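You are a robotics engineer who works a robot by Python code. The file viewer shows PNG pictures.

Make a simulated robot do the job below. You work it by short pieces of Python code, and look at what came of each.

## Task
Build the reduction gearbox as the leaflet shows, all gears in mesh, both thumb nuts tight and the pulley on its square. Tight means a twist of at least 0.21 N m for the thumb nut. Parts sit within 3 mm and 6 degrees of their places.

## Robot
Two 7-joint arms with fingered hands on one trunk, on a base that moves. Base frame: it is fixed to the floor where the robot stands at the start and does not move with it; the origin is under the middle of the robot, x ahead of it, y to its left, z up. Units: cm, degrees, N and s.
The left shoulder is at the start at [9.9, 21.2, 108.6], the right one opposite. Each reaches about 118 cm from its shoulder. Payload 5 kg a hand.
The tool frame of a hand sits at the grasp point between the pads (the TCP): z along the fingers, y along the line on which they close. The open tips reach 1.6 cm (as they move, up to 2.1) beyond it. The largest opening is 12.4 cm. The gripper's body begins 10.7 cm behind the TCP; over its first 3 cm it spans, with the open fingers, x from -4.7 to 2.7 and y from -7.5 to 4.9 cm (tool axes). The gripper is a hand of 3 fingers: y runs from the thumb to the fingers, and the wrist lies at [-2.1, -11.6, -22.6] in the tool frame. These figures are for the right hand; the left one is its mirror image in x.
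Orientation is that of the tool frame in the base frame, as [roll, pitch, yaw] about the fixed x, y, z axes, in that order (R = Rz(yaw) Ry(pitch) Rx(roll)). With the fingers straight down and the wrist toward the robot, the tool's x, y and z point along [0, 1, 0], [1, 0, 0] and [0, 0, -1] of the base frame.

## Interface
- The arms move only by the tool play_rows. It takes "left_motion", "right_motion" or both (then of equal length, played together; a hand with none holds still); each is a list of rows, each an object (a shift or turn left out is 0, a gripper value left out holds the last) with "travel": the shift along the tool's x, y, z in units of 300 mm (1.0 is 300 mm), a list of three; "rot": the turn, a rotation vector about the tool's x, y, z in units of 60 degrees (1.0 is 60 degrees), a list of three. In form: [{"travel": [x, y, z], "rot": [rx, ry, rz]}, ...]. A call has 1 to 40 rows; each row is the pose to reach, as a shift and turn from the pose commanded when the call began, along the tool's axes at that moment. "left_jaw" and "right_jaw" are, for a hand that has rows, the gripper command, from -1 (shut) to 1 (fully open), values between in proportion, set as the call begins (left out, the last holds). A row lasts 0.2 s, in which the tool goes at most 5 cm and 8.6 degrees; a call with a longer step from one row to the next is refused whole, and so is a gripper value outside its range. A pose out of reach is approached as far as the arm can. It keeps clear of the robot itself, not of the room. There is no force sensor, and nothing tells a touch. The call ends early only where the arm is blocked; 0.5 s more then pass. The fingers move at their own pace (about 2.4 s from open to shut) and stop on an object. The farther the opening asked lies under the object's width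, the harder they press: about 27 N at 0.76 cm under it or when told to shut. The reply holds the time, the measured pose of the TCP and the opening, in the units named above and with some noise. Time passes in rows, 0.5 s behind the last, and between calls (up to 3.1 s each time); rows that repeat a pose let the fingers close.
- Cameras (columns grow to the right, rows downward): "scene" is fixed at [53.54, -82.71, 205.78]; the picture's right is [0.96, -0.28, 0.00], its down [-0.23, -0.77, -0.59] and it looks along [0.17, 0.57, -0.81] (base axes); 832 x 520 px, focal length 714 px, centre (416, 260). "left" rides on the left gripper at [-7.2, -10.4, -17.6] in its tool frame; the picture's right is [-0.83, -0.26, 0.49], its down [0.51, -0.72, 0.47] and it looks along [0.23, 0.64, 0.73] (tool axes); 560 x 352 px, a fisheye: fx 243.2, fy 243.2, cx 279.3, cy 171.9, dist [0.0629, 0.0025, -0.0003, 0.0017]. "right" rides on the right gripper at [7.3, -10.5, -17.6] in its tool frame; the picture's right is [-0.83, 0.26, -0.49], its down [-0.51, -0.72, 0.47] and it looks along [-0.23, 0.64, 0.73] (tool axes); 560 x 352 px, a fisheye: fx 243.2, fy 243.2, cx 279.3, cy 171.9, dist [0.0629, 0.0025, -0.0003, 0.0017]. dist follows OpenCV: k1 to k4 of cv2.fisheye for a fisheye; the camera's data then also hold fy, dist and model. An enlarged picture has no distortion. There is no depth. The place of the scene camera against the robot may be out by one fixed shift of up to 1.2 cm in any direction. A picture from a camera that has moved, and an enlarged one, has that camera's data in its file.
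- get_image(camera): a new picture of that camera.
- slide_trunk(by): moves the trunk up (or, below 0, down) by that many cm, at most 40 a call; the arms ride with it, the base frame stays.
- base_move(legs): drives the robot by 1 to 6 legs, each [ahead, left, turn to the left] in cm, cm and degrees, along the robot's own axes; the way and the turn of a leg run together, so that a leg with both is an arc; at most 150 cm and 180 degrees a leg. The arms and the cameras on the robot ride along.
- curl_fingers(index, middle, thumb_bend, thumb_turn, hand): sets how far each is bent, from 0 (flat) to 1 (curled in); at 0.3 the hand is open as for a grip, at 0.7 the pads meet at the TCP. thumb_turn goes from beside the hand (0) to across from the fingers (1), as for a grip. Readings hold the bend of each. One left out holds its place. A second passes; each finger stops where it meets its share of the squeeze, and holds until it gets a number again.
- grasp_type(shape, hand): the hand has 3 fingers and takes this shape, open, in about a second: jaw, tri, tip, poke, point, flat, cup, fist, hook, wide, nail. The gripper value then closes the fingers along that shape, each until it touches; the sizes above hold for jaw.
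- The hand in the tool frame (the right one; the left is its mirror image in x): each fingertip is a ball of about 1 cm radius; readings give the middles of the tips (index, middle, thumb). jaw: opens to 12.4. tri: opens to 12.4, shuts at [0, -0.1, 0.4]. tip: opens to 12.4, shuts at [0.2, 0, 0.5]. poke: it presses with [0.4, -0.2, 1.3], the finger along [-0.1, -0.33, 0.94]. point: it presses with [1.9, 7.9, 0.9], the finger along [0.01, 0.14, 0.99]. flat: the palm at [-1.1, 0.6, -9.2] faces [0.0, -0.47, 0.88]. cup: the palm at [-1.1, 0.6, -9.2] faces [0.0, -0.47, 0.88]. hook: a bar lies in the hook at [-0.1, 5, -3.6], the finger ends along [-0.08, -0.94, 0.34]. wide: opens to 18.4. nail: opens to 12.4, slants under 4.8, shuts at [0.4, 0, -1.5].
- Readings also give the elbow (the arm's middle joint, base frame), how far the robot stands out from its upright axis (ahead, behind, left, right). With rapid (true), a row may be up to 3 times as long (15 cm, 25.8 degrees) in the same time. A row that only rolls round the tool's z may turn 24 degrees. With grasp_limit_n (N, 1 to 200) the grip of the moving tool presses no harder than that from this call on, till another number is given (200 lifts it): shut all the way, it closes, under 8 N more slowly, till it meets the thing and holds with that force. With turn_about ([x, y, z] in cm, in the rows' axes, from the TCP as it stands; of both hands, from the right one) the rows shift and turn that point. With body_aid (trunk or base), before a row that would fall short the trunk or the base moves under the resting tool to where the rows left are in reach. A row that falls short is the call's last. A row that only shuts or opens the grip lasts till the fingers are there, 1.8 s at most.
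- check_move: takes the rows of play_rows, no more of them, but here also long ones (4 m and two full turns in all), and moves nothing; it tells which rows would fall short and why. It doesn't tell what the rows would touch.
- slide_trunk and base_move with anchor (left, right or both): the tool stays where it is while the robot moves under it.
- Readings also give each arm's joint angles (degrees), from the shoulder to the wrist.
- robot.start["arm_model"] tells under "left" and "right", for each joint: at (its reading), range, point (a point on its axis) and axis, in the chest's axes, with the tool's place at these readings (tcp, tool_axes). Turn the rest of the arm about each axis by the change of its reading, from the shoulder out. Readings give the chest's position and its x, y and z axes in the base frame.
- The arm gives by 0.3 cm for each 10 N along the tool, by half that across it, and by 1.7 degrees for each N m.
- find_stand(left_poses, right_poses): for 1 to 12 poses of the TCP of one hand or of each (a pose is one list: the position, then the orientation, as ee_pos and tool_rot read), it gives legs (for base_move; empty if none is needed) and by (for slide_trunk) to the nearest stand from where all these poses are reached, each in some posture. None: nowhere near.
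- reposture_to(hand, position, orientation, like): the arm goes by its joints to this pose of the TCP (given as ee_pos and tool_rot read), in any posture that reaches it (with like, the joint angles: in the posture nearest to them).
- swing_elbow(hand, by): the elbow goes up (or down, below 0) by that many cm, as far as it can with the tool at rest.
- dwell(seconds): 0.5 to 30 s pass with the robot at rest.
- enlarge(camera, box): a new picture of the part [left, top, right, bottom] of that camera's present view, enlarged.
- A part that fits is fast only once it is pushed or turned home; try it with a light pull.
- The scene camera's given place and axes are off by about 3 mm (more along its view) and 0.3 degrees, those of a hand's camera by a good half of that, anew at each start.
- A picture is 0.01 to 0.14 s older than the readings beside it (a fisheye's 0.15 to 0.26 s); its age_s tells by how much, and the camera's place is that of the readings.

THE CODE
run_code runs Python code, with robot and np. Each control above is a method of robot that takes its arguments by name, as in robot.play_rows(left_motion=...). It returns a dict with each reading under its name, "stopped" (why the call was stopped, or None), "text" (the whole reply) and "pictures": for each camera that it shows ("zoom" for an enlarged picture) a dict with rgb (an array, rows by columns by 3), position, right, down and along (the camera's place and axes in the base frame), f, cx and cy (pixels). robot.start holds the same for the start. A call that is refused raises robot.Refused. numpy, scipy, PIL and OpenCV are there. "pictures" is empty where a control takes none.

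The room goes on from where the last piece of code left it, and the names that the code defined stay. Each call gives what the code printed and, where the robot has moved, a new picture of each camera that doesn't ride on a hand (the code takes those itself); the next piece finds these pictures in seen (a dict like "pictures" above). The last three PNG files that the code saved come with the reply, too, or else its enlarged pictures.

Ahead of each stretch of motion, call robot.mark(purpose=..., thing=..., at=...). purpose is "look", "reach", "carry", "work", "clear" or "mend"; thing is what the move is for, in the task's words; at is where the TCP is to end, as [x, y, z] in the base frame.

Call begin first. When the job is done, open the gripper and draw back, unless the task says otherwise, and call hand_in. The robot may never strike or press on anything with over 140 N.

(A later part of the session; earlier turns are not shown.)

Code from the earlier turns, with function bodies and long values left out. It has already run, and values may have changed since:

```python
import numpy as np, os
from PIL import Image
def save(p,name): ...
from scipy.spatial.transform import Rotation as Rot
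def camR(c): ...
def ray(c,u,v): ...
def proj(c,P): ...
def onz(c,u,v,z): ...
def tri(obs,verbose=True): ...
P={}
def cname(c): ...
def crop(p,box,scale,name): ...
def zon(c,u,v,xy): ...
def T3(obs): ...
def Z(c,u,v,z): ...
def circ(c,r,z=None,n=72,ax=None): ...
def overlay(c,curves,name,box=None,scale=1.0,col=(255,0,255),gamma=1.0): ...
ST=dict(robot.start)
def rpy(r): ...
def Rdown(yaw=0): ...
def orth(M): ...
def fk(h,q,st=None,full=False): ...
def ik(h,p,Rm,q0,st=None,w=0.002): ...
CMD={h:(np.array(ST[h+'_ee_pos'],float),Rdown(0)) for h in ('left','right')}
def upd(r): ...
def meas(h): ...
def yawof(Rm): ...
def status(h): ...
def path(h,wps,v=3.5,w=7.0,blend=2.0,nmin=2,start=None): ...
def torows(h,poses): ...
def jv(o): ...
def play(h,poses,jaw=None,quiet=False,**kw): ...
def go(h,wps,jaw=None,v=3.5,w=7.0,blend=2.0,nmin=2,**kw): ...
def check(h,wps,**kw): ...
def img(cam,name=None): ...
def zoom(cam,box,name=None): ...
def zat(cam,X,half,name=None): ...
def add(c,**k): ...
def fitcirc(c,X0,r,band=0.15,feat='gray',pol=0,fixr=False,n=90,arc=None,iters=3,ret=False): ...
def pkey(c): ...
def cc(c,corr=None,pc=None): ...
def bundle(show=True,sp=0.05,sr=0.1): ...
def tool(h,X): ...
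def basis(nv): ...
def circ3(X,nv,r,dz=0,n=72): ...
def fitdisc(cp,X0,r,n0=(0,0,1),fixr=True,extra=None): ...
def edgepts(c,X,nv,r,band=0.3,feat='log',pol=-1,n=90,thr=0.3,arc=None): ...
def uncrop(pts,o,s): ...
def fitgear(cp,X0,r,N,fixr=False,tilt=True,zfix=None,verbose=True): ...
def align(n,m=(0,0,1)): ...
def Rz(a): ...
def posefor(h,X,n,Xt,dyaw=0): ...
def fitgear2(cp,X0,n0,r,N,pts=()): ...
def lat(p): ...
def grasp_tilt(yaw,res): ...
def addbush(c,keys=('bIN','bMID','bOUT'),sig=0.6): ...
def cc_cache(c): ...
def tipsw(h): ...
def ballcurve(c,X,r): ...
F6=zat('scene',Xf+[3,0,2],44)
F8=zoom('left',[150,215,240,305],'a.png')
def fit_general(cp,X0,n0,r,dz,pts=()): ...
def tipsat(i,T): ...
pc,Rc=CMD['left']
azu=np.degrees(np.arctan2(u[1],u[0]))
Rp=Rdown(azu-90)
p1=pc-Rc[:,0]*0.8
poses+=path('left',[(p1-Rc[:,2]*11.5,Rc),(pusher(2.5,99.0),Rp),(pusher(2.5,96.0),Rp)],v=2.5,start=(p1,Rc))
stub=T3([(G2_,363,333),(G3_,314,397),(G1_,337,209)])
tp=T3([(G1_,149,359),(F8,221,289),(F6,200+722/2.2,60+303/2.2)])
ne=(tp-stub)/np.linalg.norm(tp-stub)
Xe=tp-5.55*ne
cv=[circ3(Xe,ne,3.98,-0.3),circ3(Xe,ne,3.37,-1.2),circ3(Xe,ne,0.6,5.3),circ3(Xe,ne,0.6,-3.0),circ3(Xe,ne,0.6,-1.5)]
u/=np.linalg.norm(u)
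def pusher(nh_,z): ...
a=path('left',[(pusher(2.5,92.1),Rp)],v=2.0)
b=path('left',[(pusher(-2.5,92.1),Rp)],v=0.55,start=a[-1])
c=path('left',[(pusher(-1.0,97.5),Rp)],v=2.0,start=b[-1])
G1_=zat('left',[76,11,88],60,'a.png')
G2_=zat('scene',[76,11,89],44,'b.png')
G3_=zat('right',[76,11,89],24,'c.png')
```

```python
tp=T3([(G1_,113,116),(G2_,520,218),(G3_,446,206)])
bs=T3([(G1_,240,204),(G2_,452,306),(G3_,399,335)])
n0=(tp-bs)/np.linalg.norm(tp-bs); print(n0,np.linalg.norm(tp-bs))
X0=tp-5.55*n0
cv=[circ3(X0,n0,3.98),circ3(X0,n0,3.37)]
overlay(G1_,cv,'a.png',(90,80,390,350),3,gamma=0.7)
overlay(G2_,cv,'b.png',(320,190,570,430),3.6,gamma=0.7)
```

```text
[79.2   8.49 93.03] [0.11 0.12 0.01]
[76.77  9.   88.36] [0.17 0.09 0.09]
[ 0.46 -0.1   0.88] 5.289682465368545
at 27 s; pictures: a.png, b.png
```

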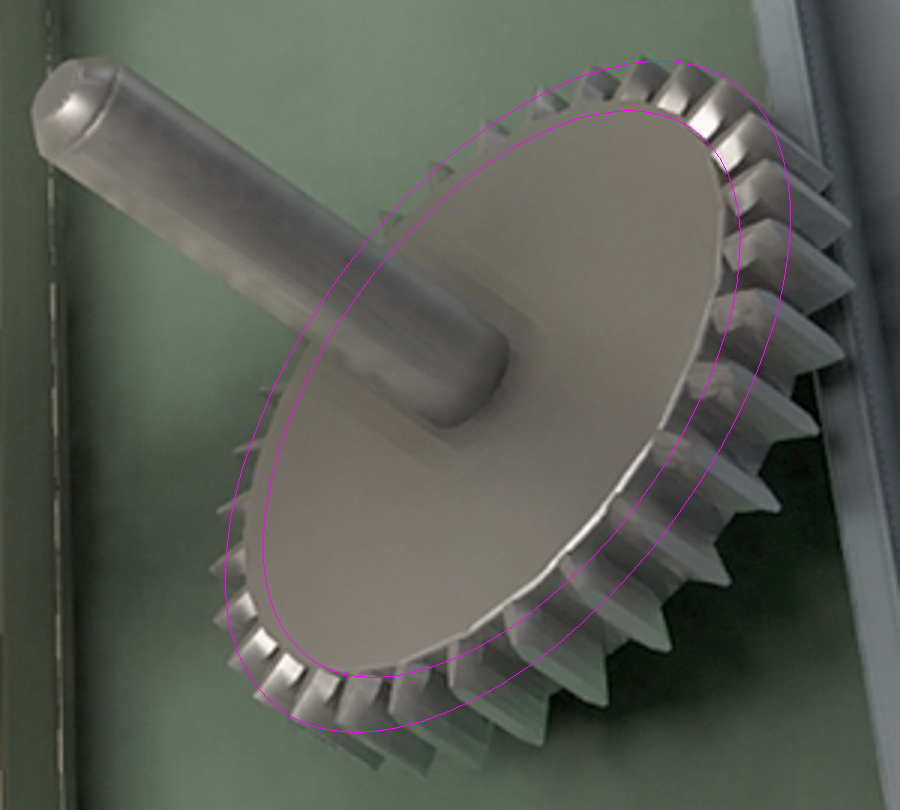

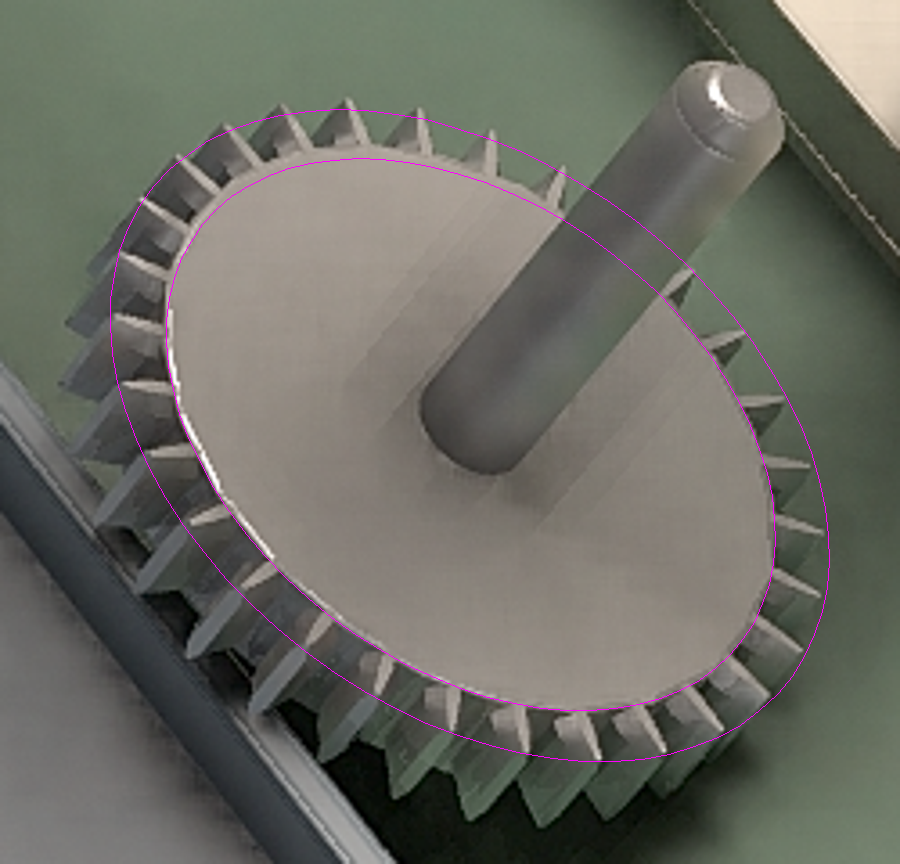

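```python
t2=uncrop([(564,166),(492,130),(419,108),(349,98),(282,105),(223,122),(176,155),(140,199),(119,253),(113,315),(121,383),(146,453),(190,524),(244,588),(308,645),(379,695),(454,730),(527,753),(599,760),(665,753),(723,732),(768,696),(802,651),(820,595),(822,533),(810,467),(784,398),(745,331),(694,268)],(320,190),3.6)
t1=uncrop([(381,211),(433,162),(488,122),(541,88),(594,66),(641,58),(686,62),(723,80),(750,113),(766,160),(767,222),(756,292),(259,389),(235,450),(217,512),(210,570),(213,622),(229,663),(255,696),(292,717),(337,724),(392,715),(450,692)],(90,80),3)
Xf,nf,ph=fitgear2([(G1_,t1),(G2_,t2)],X0+[0.1,0,0.1],n0,3.977,30,[(G2_,320+741/3.6,190+92/3.6,5.55)])
Xm=Xf-0.6*nf
for yaw in (-80,-90,-100,-110):
    for res in (0,4,8):
        p,Rm=grasp_tilt(yaw,res)
        tips=[p+Rm@np.array(t) for t in ([-0.8,5.6,0.45],[1.55,5.6,0.5],[0,-5.7,0.3])]
        print(yaw,res,'sq',Rm.T@(P['gSq']-p),'blk',Rm.T@(P['gBlk']-p),'tip z',np.array([t[2] for t in tips]),'lat',np.array([lat(t) for t in tips]), ik('left',p,Rm,ST['left_joint angles'])[0].round())
```

```text
centre [76.7   9.02 88.25] n [0.472, -0.112, 0.875] tilt 29.0 az -13.3 phase 8.9 rms 1.50
-80 0 sq [ 3.91 -3.41 -9.65] blk [  5.73   6.13 -10.13] tip z [87.11 86.   88.81] lat [6.29 8.35 9.21] [ 100.   22.  -40.   74.   92. -112.  -25.]
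-80 4 sq [ 4.59 -3.41 -9.37] blk [ 6.44  6.13 -9.72] tip z [87.04 86.07 88.8 ] lat [6.27 8.4  9.2 ] [ 100.   23.  -40.   77.   90. -110.  -26.]
-80 8 sq [ 5.26 -3.41 -9.04] blk [ 7.13  6.13 -9.27] tip z [86.97 86.15 88.78] lat [6.26 8.44 9.2 ] [ 100.   24.  -41.   80.   89. -108.  -28.]
-90 0 sq [ 3.33 -3.94 -9.65] blk [  6.62   5.2  -10.13] tip z [87.54 86.38 88.4 ] lat [ 5.57  7.54 10.  ] [ 101.   20.  -39.   70.   95. -115.  -33.]
-90 4 sq [ 4.02 -3.94 -9.41] blk [ 7.33  5.2  -9.66] tip z [87.47 86.45 88.39] lat [5.56 7.59 9.99] [ 100.   21.  -39.   73.   93. -113.  -34.]
-90 8 sq [ 4.69 -3.94 -9.12] blk [ 8.01  5.2  -9.14] tip z [87.4  86.53 88.37] lat [5.54 7.63 9.98] [ 100.   22.  -39.   76.   92. -111.  -35.]
-100 0 sq [ 2.69 -4.36 -9.65] blk [  7.34   4.16 -10.13] tip z [87.96 86.78 87.98] lat [ 4.93  6.76 10.73] [ 104.   21.  -45.   66.  102. -115.  -41.]
-100 4 sq [ 3.38 -4.36 -9.46] blk [ 8.05  4.16 -9.61] tip z [87.89 86.85 87.97] lat [ 4.91  6.81 10.72] [ 101.   21.  -41.   69.   98. -115.  -42.]
-100 8 sq [ 4.05 -4.36 -9.21] blk [ 8.72  4.16 -9.04] tip z [87.82 86.93 87.95] lat [ 4.9   6.85 10.71] [ 100.   21.  -38.   73.   94. -114.  -43.]
-110 0 sq [ 2.   -4.68 -9.65] blk [  7.89   3.04 -10.13] tip z [88.37 87.2  87.56] lat [ 4.38  6.02 11.4 ] [ 107.   21.  -53.   62.  110. -115.  -50.]
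-110 4 sq [ 2.69 -4.68 -9.5 ] blk [ 8.6   3.04 -9.57] tip z [88.3  87.27 87.55] lat [ 4.35  6.07 11.39] [ 105.   21.  -47.   65.  105. -115.  -50.]
-110 8 sq [ 3.37 -4.68 -9.31] blk [ 9.26  3.04 -8.97] tip z [88.23 87.35 87.53] lat [ 4.34  6.11 11.38] [ 102.   21.  -43.   69.  101. -115.  -51.]
at 27 s; pictures: none, as the robot has not moved
```

```python
pg,Rg=grasp_tilt(-82,5); pg=pg-Rg[:,2]*0.3
tips=[pg+Rg@np.array(t) for t in ([-0.8,5.5,0.5],[1.55,5.5,0.53],[0,-5.6,0.33])]
print(pg,np.array([t[2] for t in tips]),np.array([lat(t) for t in tips]))
robot.mark(purpose='mend',thing='large output gear, grip by its rim',at=pg.tolist())
r=go('left',[(pg-Rg[:,2]*10.5,Rg),(pg-Rg[:,2]*3.0,Rg)],jaw=jv(9.2),v=2.6)
F5=zat('left',Xf,75)
F6=zat('scene',Xf+[1,0,3],44)
F7=zat('right',Xf+[1,0,2],26)
for c,n in ((F5,'a.png'),(F6,'b.png'),(F7,'c.png')):
    overlay(c,[circ3(Xf,nf,3.98)]+[(ballcurve(c,t,1.0),(255,255,0)) for t in tipsw('left')]+[(ballcurve(c,t,1.0),(0,255,255)) for t in tips],n,scale=1.4,gamma=0.8)
```

```text
[76.42  8.99 88.36] [87.35 86.43 88.94] [6.23 8.36 9.43]
left t 29.2 pos [77.34  8.63 90.93] yaw -86.8 err [-0.26  0.01 -0.17] rot err [-0.24 -0.01 -0.15] open 8.99 stopped None
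   q [110.4, 27.8, -56.7, 73.7, 103.5, -101.4, -29.8] tips [[-0.8, 5.42, 0.46], [1.56, 5.61, 0.5], [-0.03, -5.7, 0.31]]
at 29 s; pictures: scene, a.png, b.png, c.png
```

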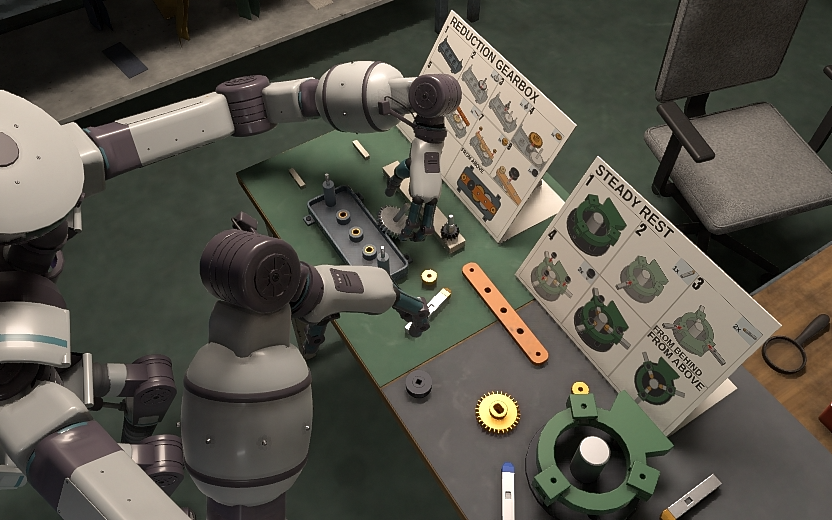

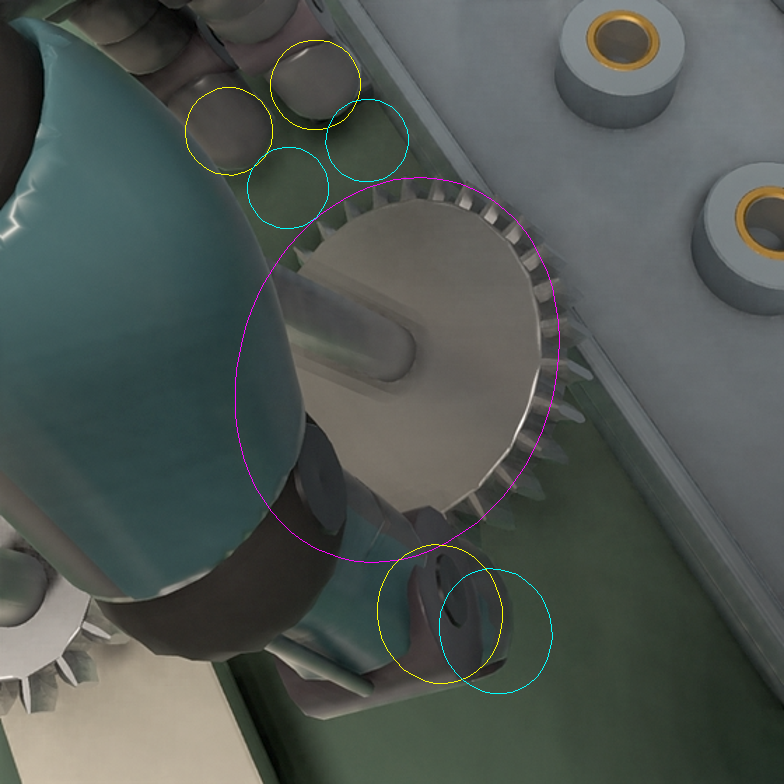

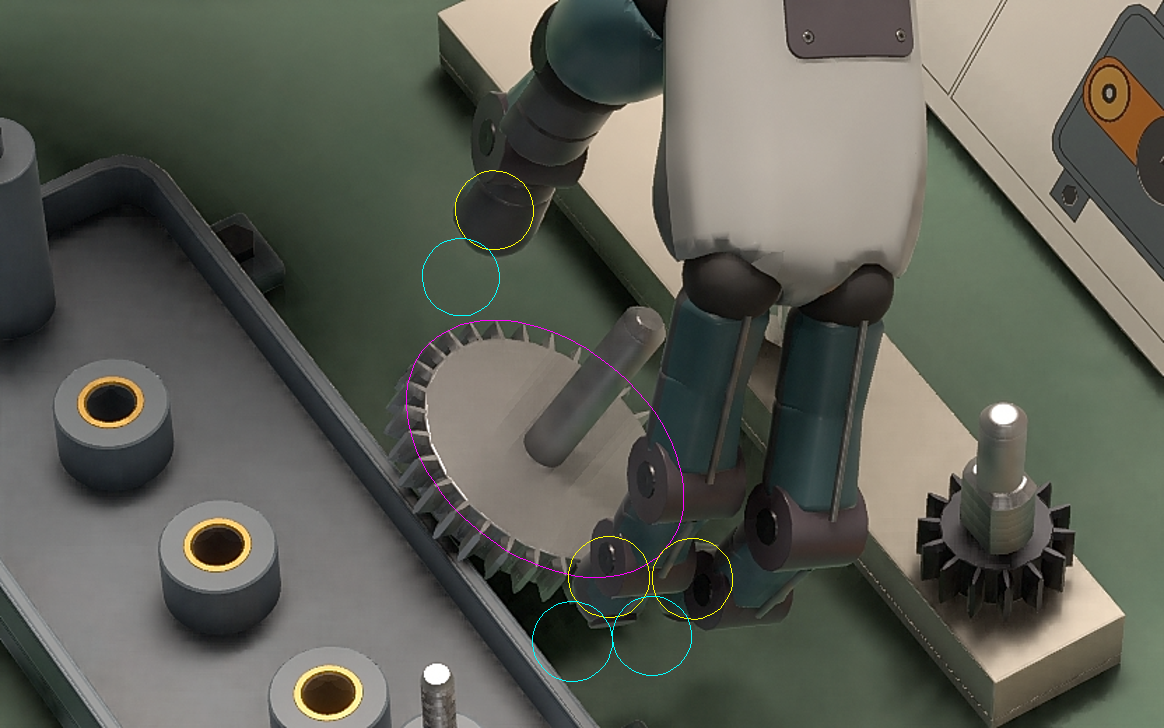

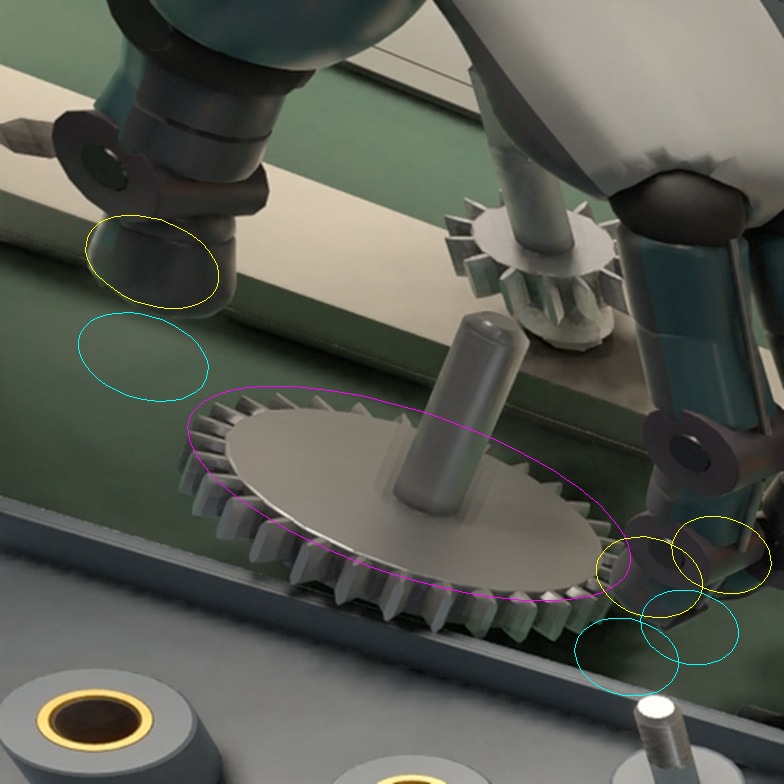

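```python
pg2=pg+[0.15,0,0.08]
r=go('left',[(pg2,Rg)],v=1.2)
F5=zat('left',Xf,75)
F6=zat('scene',Xf+[1,0,3],44)
F7=zat('right',Xf+[1,0,2],26)
for c,n in ((F5,'a.png'),(F6,'b.png'),(F7,'c.png')):
    overlay(c,[circ3(Xf,nf,3.98),circ3(Xf,nf,3.98,-1.2)]+[(ballcurve(c,t,1.0),(255,255,0)) for t in tipsw('left')],n,scale=1.4,gamma=0.7)
for t in tipsw('left'): d=t-Xf; print('depth below top face %.2f  radial %.2f'%(-np.dot(d,nf),np.linalg.norm(d-np.dot(d,nf)*nf)),t)
```

```text
left t 30.5 pos [76.43  8.9  88.38] yaw -86.7 err [-0.14 -0.09 -0.06] rot err [-0.33 -0.02 -0.01] open 8.98 stopped None
   q [107.9, 29.2, -56.5, 76.3, 102.7, -100.0, -29.9] tips [[-0.8, 5.42, 0.46], [1.56, 5.61, 0.5], [-0.03, -5.7, 0.31]]
depth below top face 0.50  radial 5.61 [75.82  3.52 87.45]
depth below top face 0.33  radial 5.84 [77.98  3.6  86.48]
depth below top face 0.34  radial 5.62 [75.96 14.56 88.97]
at 31 s; pictures: scene, a.png, b.png, c.png
```

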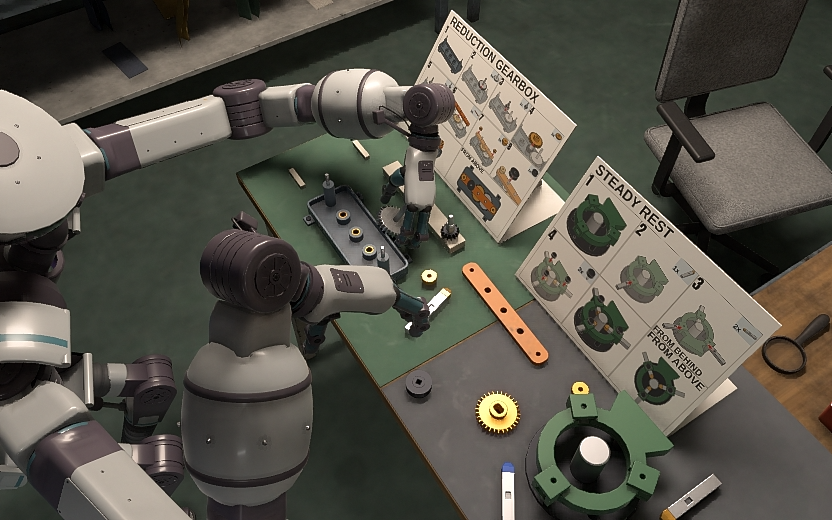

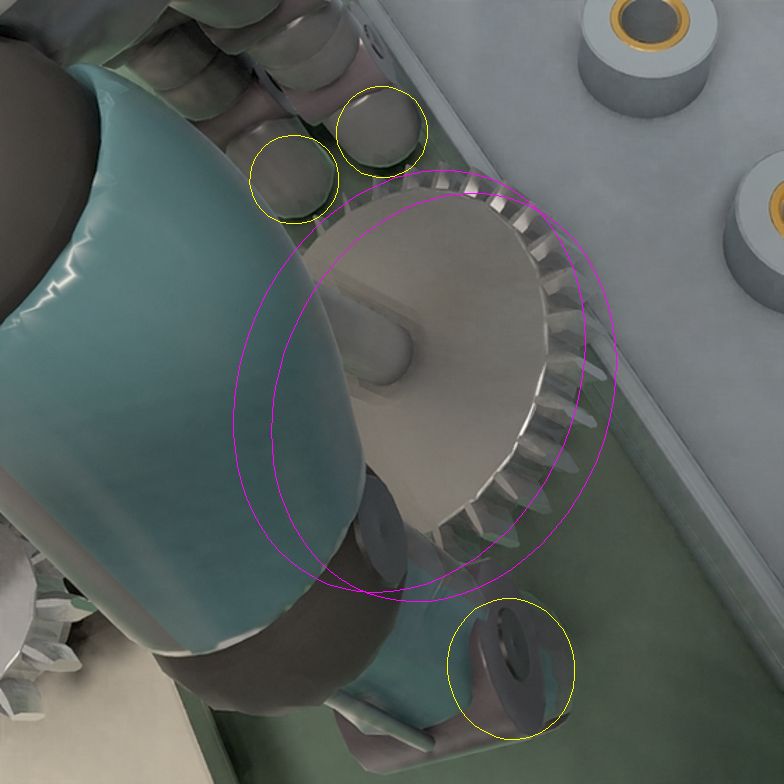

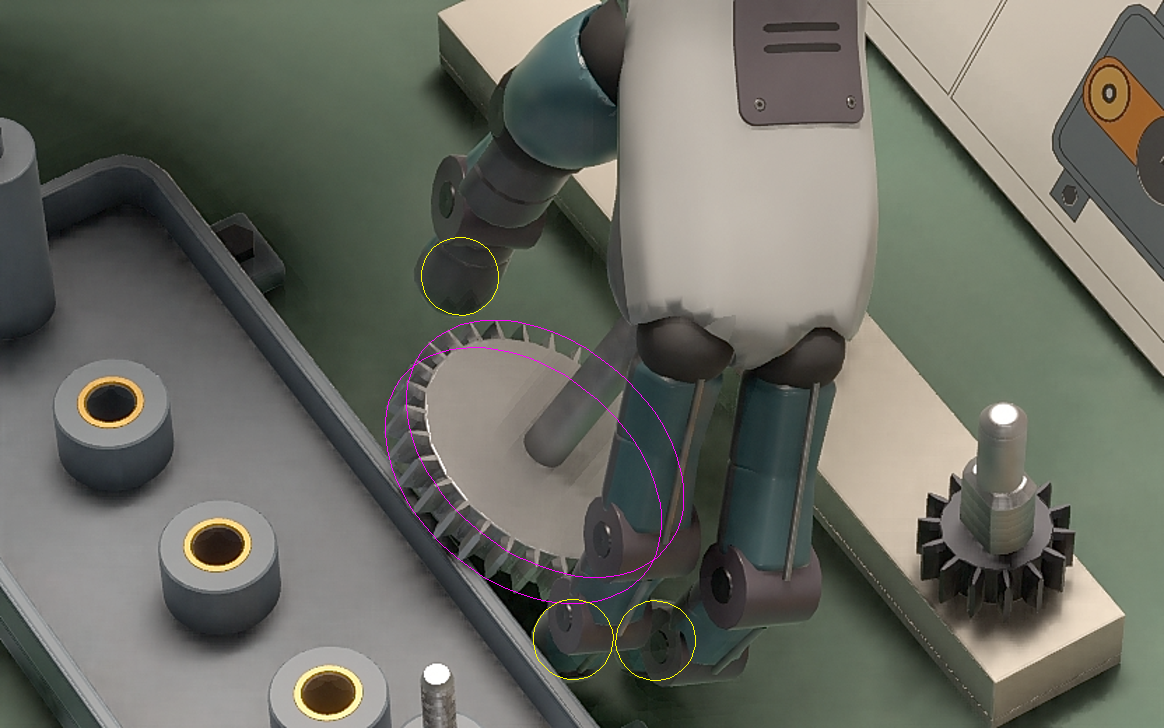

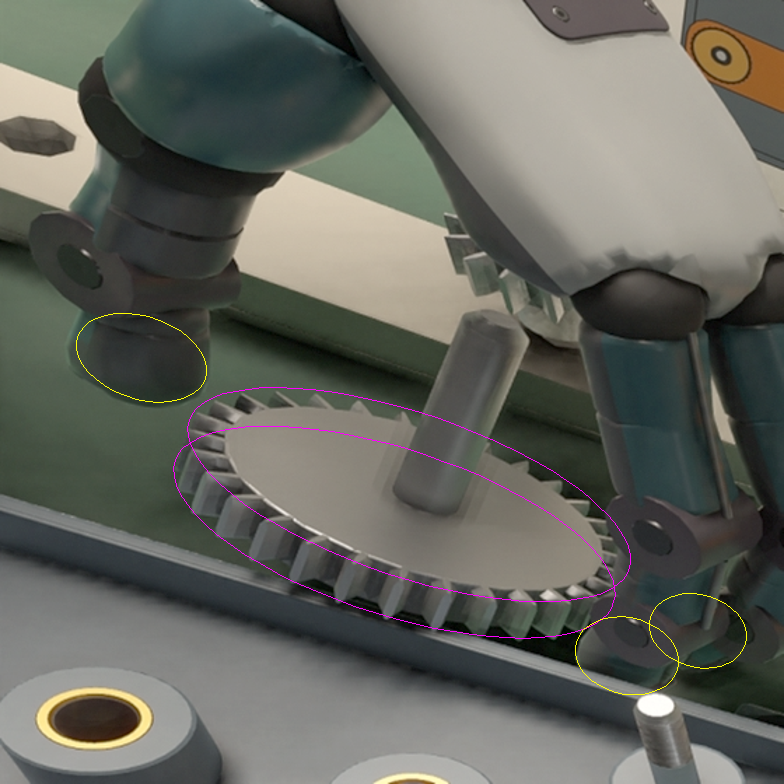

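```python
def hold(h,n): return [CMD[h]]*n
r=play('left',hold('left',2),jaw=jv(7.0),grasp_limit_n=7.5)
print(r['text'])
def look3(X,cv,h='left',sz=(75,44,26),scale=1.4,gamma=0.7,balls=True):
    global VL,VS,VR
    VL=zat('left',X,sz[0]); VS=zat('scene',np.array(X)+[0,0,2],sz[1]); VR=zat('right',np.array(X)+[0,0,1],sz[2])
    for c,n in ((VL,'a.png'),(VS,'b.png'),(VR,'c.png')):
        overlay(c,list(cv)+([(ballcurve(c,t,1.0),(255,255,0)) for t in tipsw(h)] if balls else []),n,scale=scale,gamma=gamma)
look3(Xf,[circ3(Xf,nf,3.98),circ3(Xf,nf,3.98,-1.2)])
for t in tipsw('left'): d=t-Xf; print('depth below top face %.2f  radial %.2f'%(-np.dot(d,nf),np.linalg.norm(d-np.dot(d,nf)*nf)),t)
```

```text
left t 31.7 pos [76.51  9.04 88.29] yaw -86.7 err [-0.06  0.05 -0.15] rot err [-0.24 -0.01 -0.05] open 7.28 stopped None
   q [107.9, 29.2, -56.6, 76.3, 102.7, -100.0, -29.9] tips [[-0.76, 4.77, 0.53], [1.53, 4.65, 0.49], [-0.04, -4.76, 0.25]]
time: 31.7
left_ee_pos: [76.51, 9.04, 88.29]
left_tool_rot: [-170.5, 22.4, 6.9]
left_opening: 7.28
left_shape: jaw
left_bend: [0.46, 0.46, 0.47, 0.99]
left_fingertips: [[-0.76, 4.77, 0.53], [1.53, 4.65, 0.49], [-0.04, -4.76, 0.25]]
left_joint angles: [107.9, 29.2, -56.6, 76.3, 102.7, -100.0, -29.9]
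left_elbow: [51.87, 41.91, 97.14]
right_ee_pos: [60.81, -33.25, 119.57]
right_tool_rot: [179.9, 0.0, 90.0]
right_opening: 12.37
right_shape: jaw
right_bend: [0.3, 0.3, 0.3, 0.97]
right_fingertips: [[1.02, 7.13, 0.35], [-1.59, 7.18, 0.53], [-0.05, -7.26, 0.19]]
right_joint angles: [120.3, 60.2, -32.6, 118.1, -100.1, 115.1, -134.6]
right_elbow: [35.77, -61.71, 109.14]
left joints allow a turn about the tool's z of: [60.0, -200.0]
trunk travel left (down, up): [-27.5, 28.8]
robot x, y, heading: [0.19, -0.16, -0.3]
stands out: [93.0, 29.7, 51.6, 71.3]
chest position: [8.27, -0.04, 109.92]
chest axes: [[0.8076, 0.0, -0.5897], [-0.0001, 1.0, -0.0001], [0.5897, 0.0002, 0.8076]]
depth below top face 0.63  radial 4.82 [75.87  4.31 87.37]
depth below top face 0.39  radial 4.82 [77.98  4.68 86.55]
depth below top face 0.32  radial 4.80 [76.11 13.76 88.8 ]
at 32 s; pictures: scene, a.png, b.png, c.png
```

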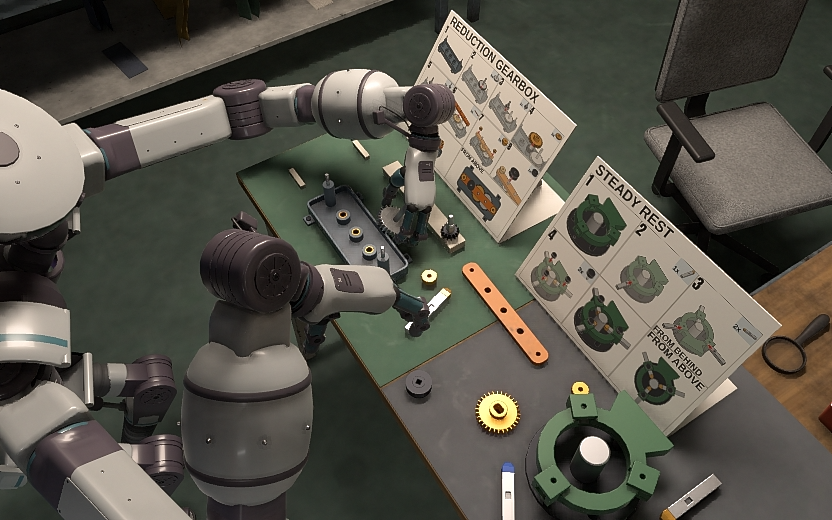

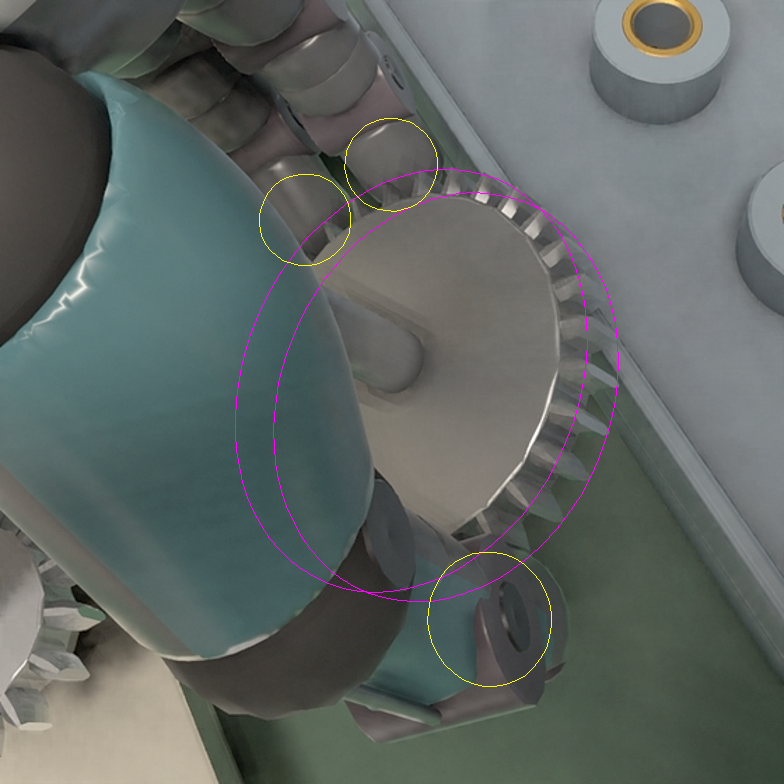

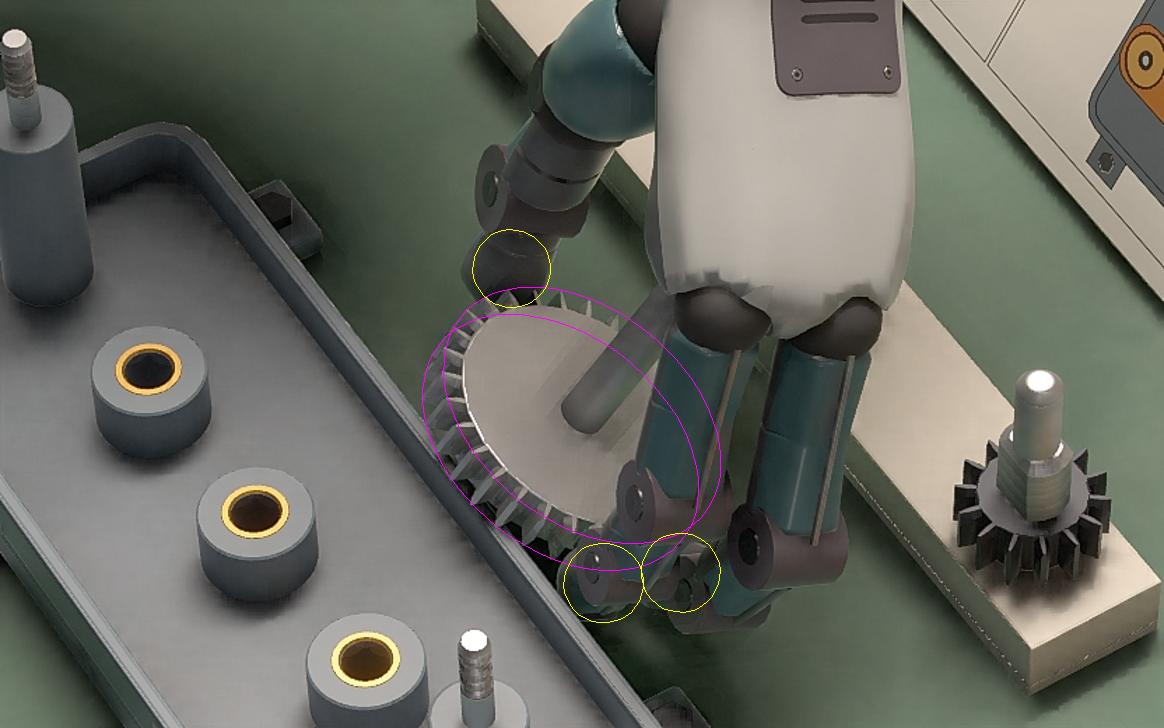

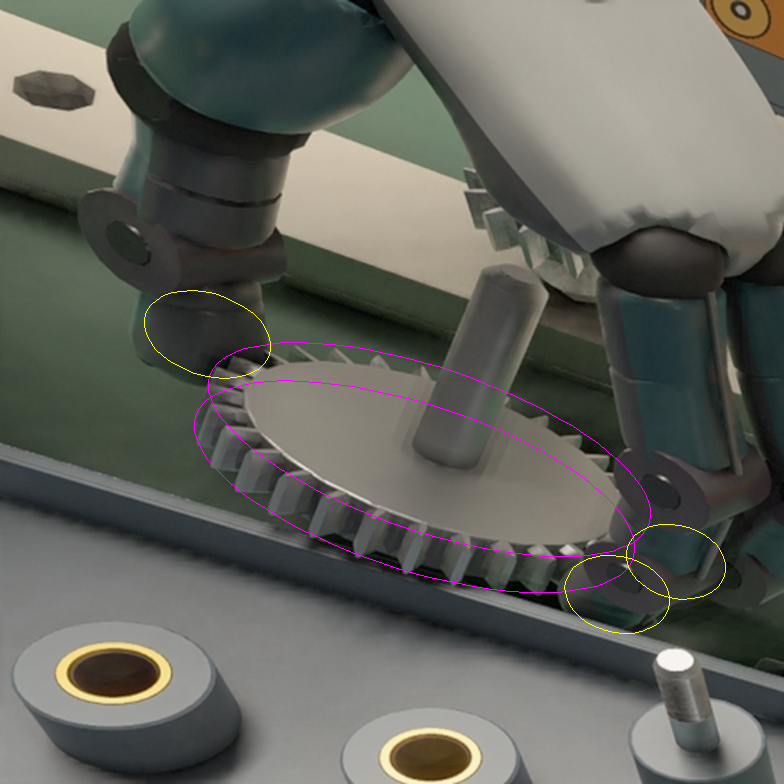

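```python
pc,Rc=CMD['left']
Xin=Rc.T@(Xf-pc); nin=Rc.T@nf
VL0=VL
robot.mark(purpose='carry',thing='large output gear to the OUT bush',at=[69.2,3.1,90.2])
r=play('left',path('left',[(pc+[0.3,0,2.0],Rc)],v=0.8),grasp_limit_n=12)
pc,Rc=CMD['left']; Xp=pc+Rc@Xin; npred=Rc@nin
look3(Xp,[circ3(Xp,npred,3.98),circ3(Xp,npred,3.98,-1.2)],balls=False)
```

```text
left t 33.4 pos [76.84  9.12 90.3 ] yaw -86.8 err [-0.03  0.13 -0.14] rot err [-0.27  0.19 -0.05] open 7.32 stopped None
   q [109.3, 28.5, -56.0, 75.2, 103.2, -101.4, -29.4] tips [[-0.76, 4.58, 0.48], [1.61, 4.57, 0.49], [-0.05, -4.69, 0.36]]
at 33 s; pictures: scene, a.png, b.png, c.png
```

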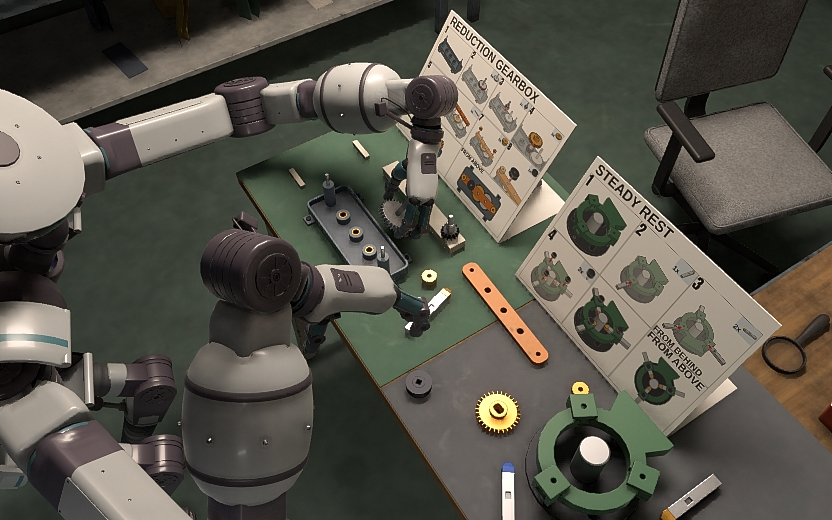

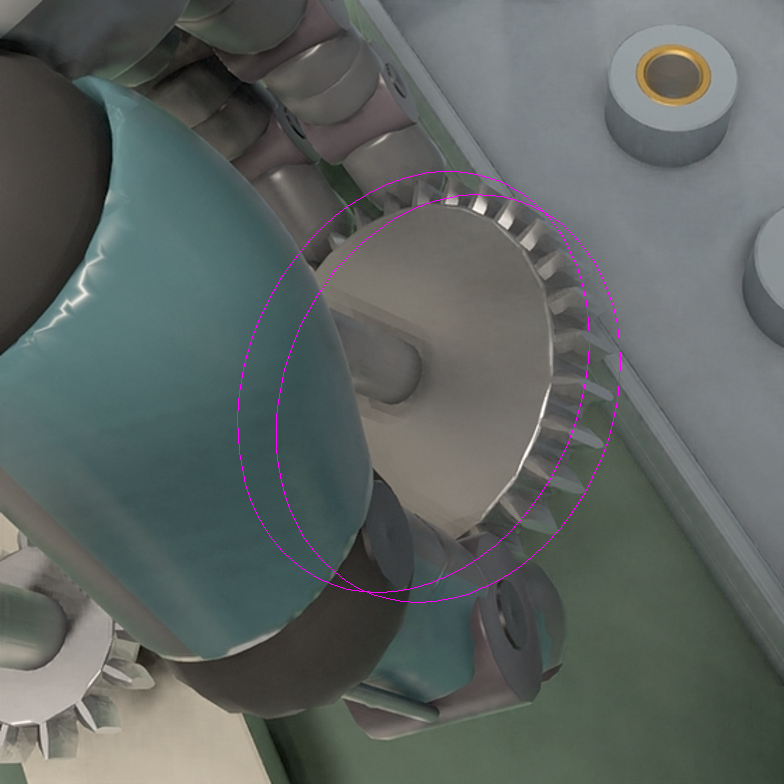

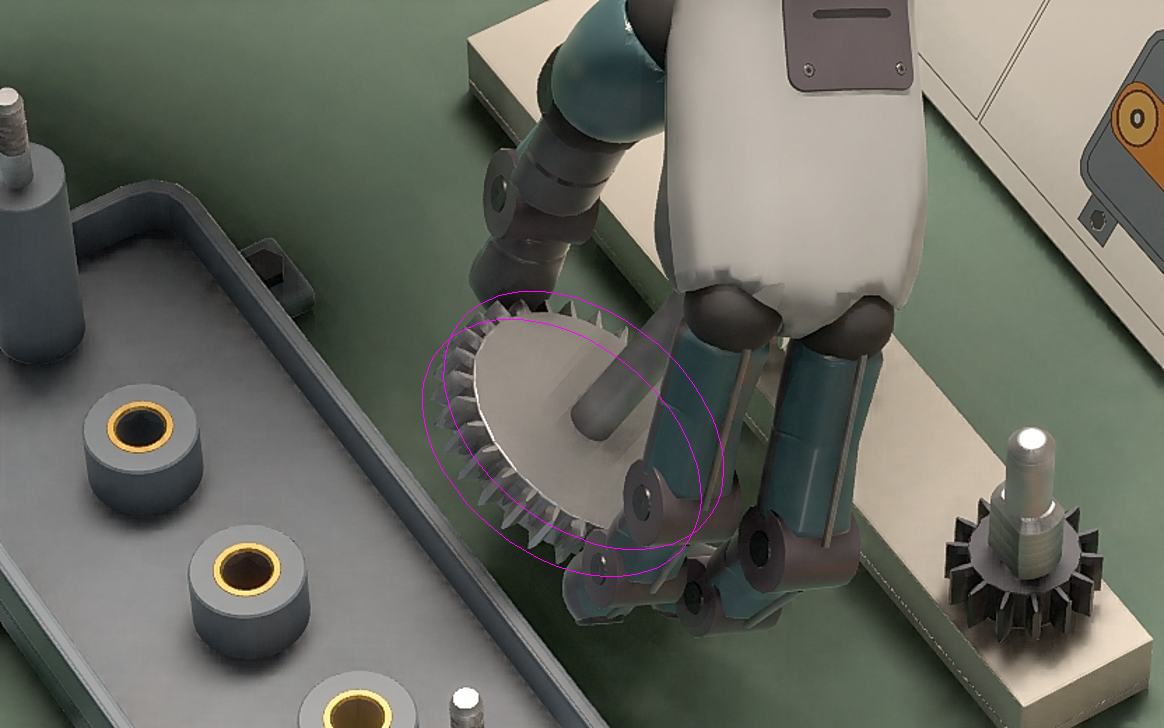

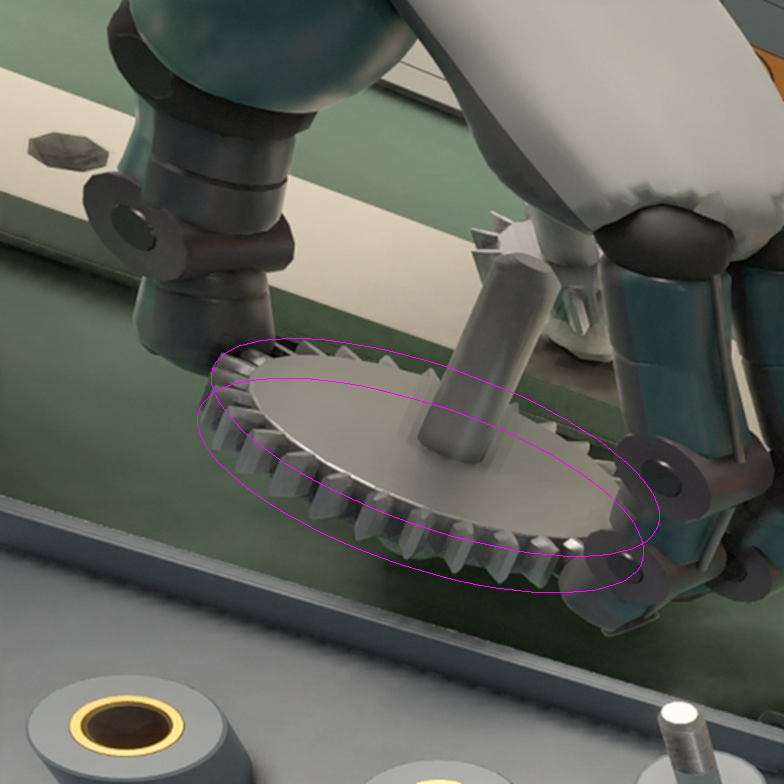

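```python
oL,oS,oR=VL,VS,VR
VL=zat('left',Xp,75); VS=zat('scene',Xp+[0,0,2],44); VR=zat('right',Xp+[0,0,1],26)
print(VL['cx'],oL['cx'],VL['cy'],oL['cy'],VS['cx'],oS['cx'],VS['cy'],oS['cy'])
def diff(a,b,name,box,s):
    A=np.asarray(a['rgb']).mean(2);B=np.asarray(b['rgb']).mean(2)
    im=Image.fromarray((255*(np.stack([A,B,B],-1)/255)**0.7).astype(np.uint8)).crop(box); im.resize((int(im.width*s),int(im.height*s)),Image.BICUBIC).save(name)
diff(oS,VS,'a.png',(290,150,570,450),3)
overlay(VS,[],'b.png',(290,150,570,450),3,gamma=0.7)
overlay(VL,[],'c.png',(190,90,470,420),3,gamma=0.7)
```

```text
300.8 300.8 92.6 92.6 531.1 531.1 572.7 572.7
at 33 s; pictures: a.png, b.png, c.png
```

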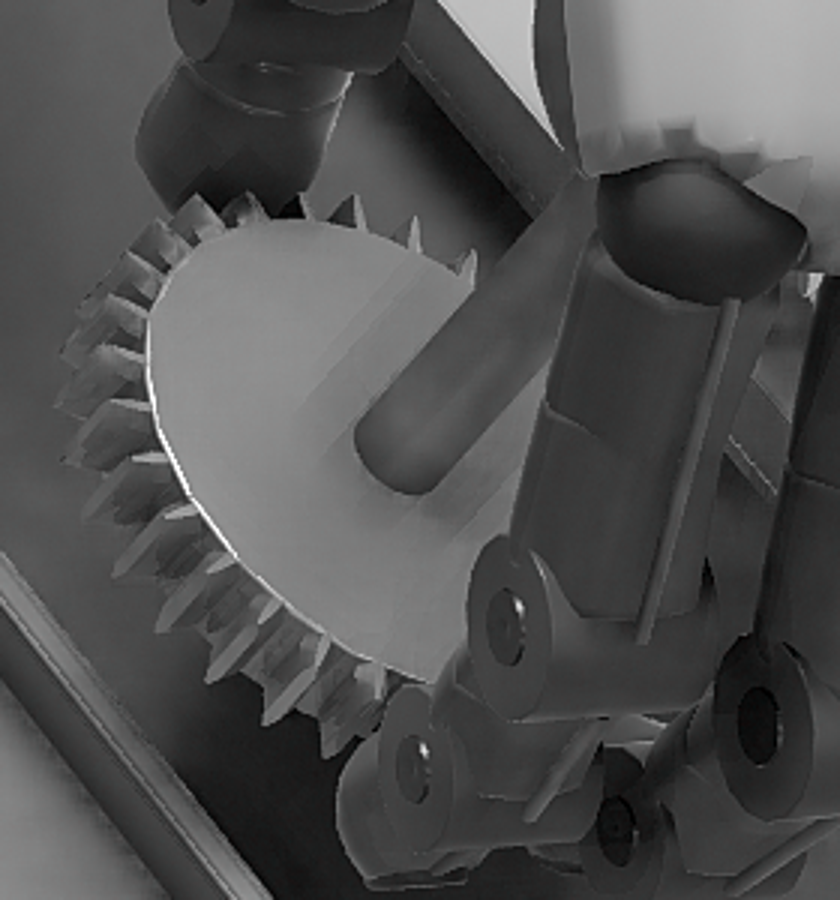

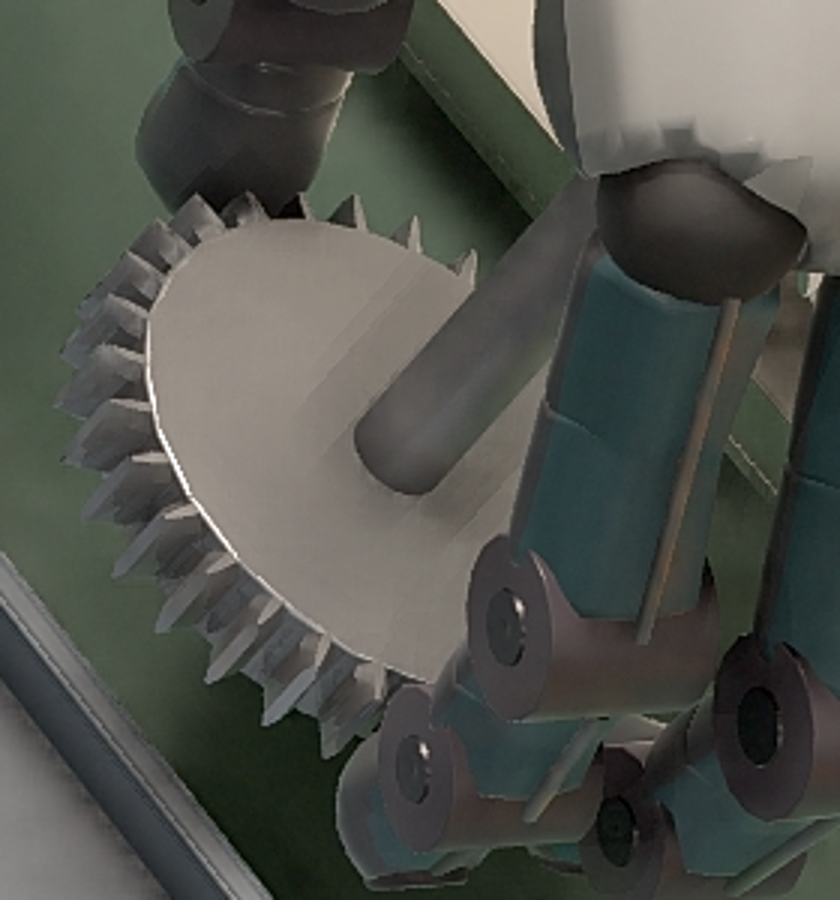

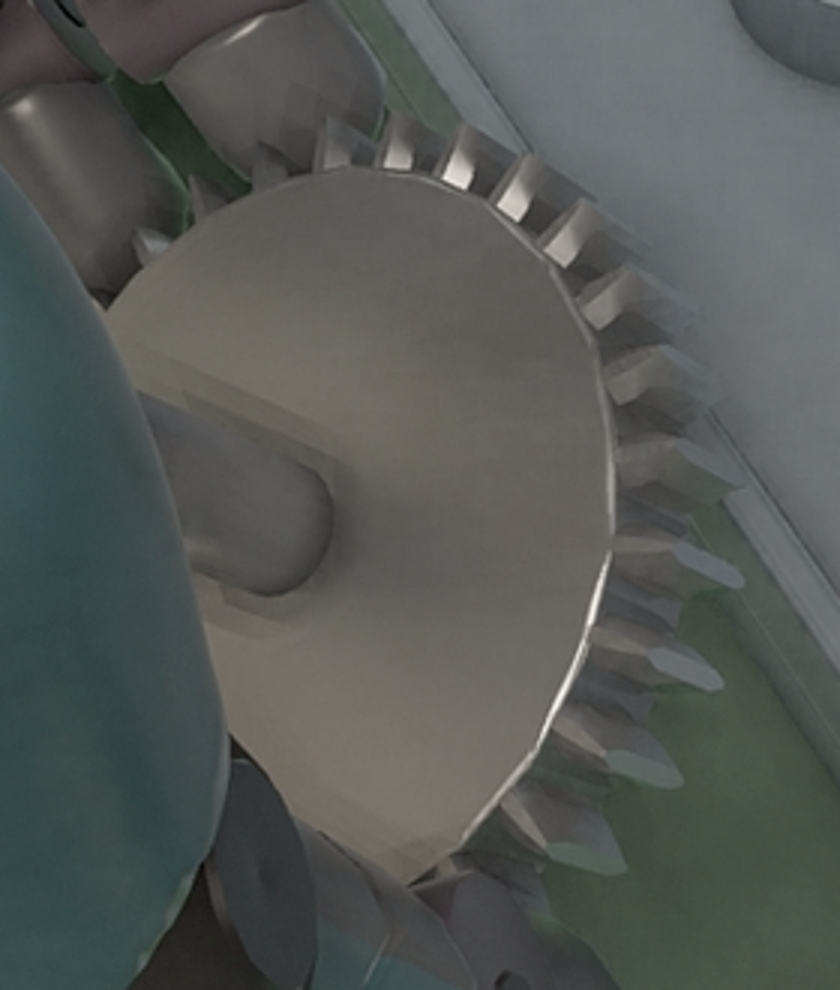

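```python
t2=uncrop([(474,250),(415,215),(355,195),(300,192),(246,192),(194,194),(156,220),(127,252),(107,295),(102,345),(111,398),(132,458),(165,516),(207,570),(260,623),(316,667),(380,700)],(290,150),3)
t1=uncrop([(134,228),(191,174),(257,141),(329,116),(397,112),(463,124),(527,152),(581,198),(628,264),(662,346),(677,439),(675,542),(650,654),(607,757),(548,850)],(190,90),3)
n1=Rot.from_rotvec(np.radians(4)*np.array([0.2,1,0])).apply(npred)
Xg,ng,ph=fitgear2([(VL,t1),(VS,t2)],Xp,n1,3.977,30)
fitgear2([(VL,t1)],Xg,ng,3.977,30);fitgear2([(VS,t2)],Xg,ng,3.977,30)
print('in tool',tool('left',Xg),meas('left')[1].T@ng)
for t in tipsw('left'): d=t-Xg; print('depth below top face %.2f  radial %.2f'%(-np.dot(d,ng),np.linalg.norm(d-np.dot(d,ng)*ng)),t)
```

```text
centre [77.08  9.06 90.02] n [0.52, -0.108, 0.847] tilt 32.1 az -11.7 phase 7.1 rms 1.77
centre [77.04  9.14 90.13] n [0.522, -0.109, 0.846] tilt 32.2 az -11.8 phase 7.6 rms 0.60
centre [77.14  8.94 90.16] n [0.521, -0.094, 0.848] tilt 32.0 az -10.2 phase 7.8 rms 0.79
in tool [0.32 0.11 0.15] [ 0.14  0.01 -0.99]
depth below top face 0.45  radial 4.59 [76.21  4.57 89.46]
depth below top face 0.13  radial 4.65 [78.38  4.85 88.54]
depth below top face 0.29  radial 4.81 [76.39 13.78 90.71]
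at 33 s; pictures: none, as the robot has not moved
```

```python
oL,oS=VL,VS
r=robot.dwell(seconds=1.5); upd(r); status('left')
VL=zat('left',Xp,75); VS=zat('scene',Xp+[0,0,2],44)
print(VL['cx'],oL['cx'],VL['cy'],oL['cy'],VS['cx'],oS['cx'],VS['cy'],oS['cy'])
diff(oS,VS,'a.png',(290,150,570,450),3)
diff(oL,VL,'b.png',(190,90,470,420),3)
```

```text
left t 34.9 pos [76.84  9.12 90.3 ] yaw -86.8 err [-0.03  0.13 -0.14] rot err [-0.27  0.19 -0.05] open 7.12 stopped None
   q [109.3, 28.5, -56.0, 75.2, 103.2, -101.4, -29.4] tips [[-0.76, 4.58, 0.48], [1.61, 4.57, 0.49], [-0.05, -4.69, 0.36]]
300.8 300.8 92.6 92.6 531.1 531.1 572.7 572.7
at 35 s; pictures: scene, a.png, b.png
```

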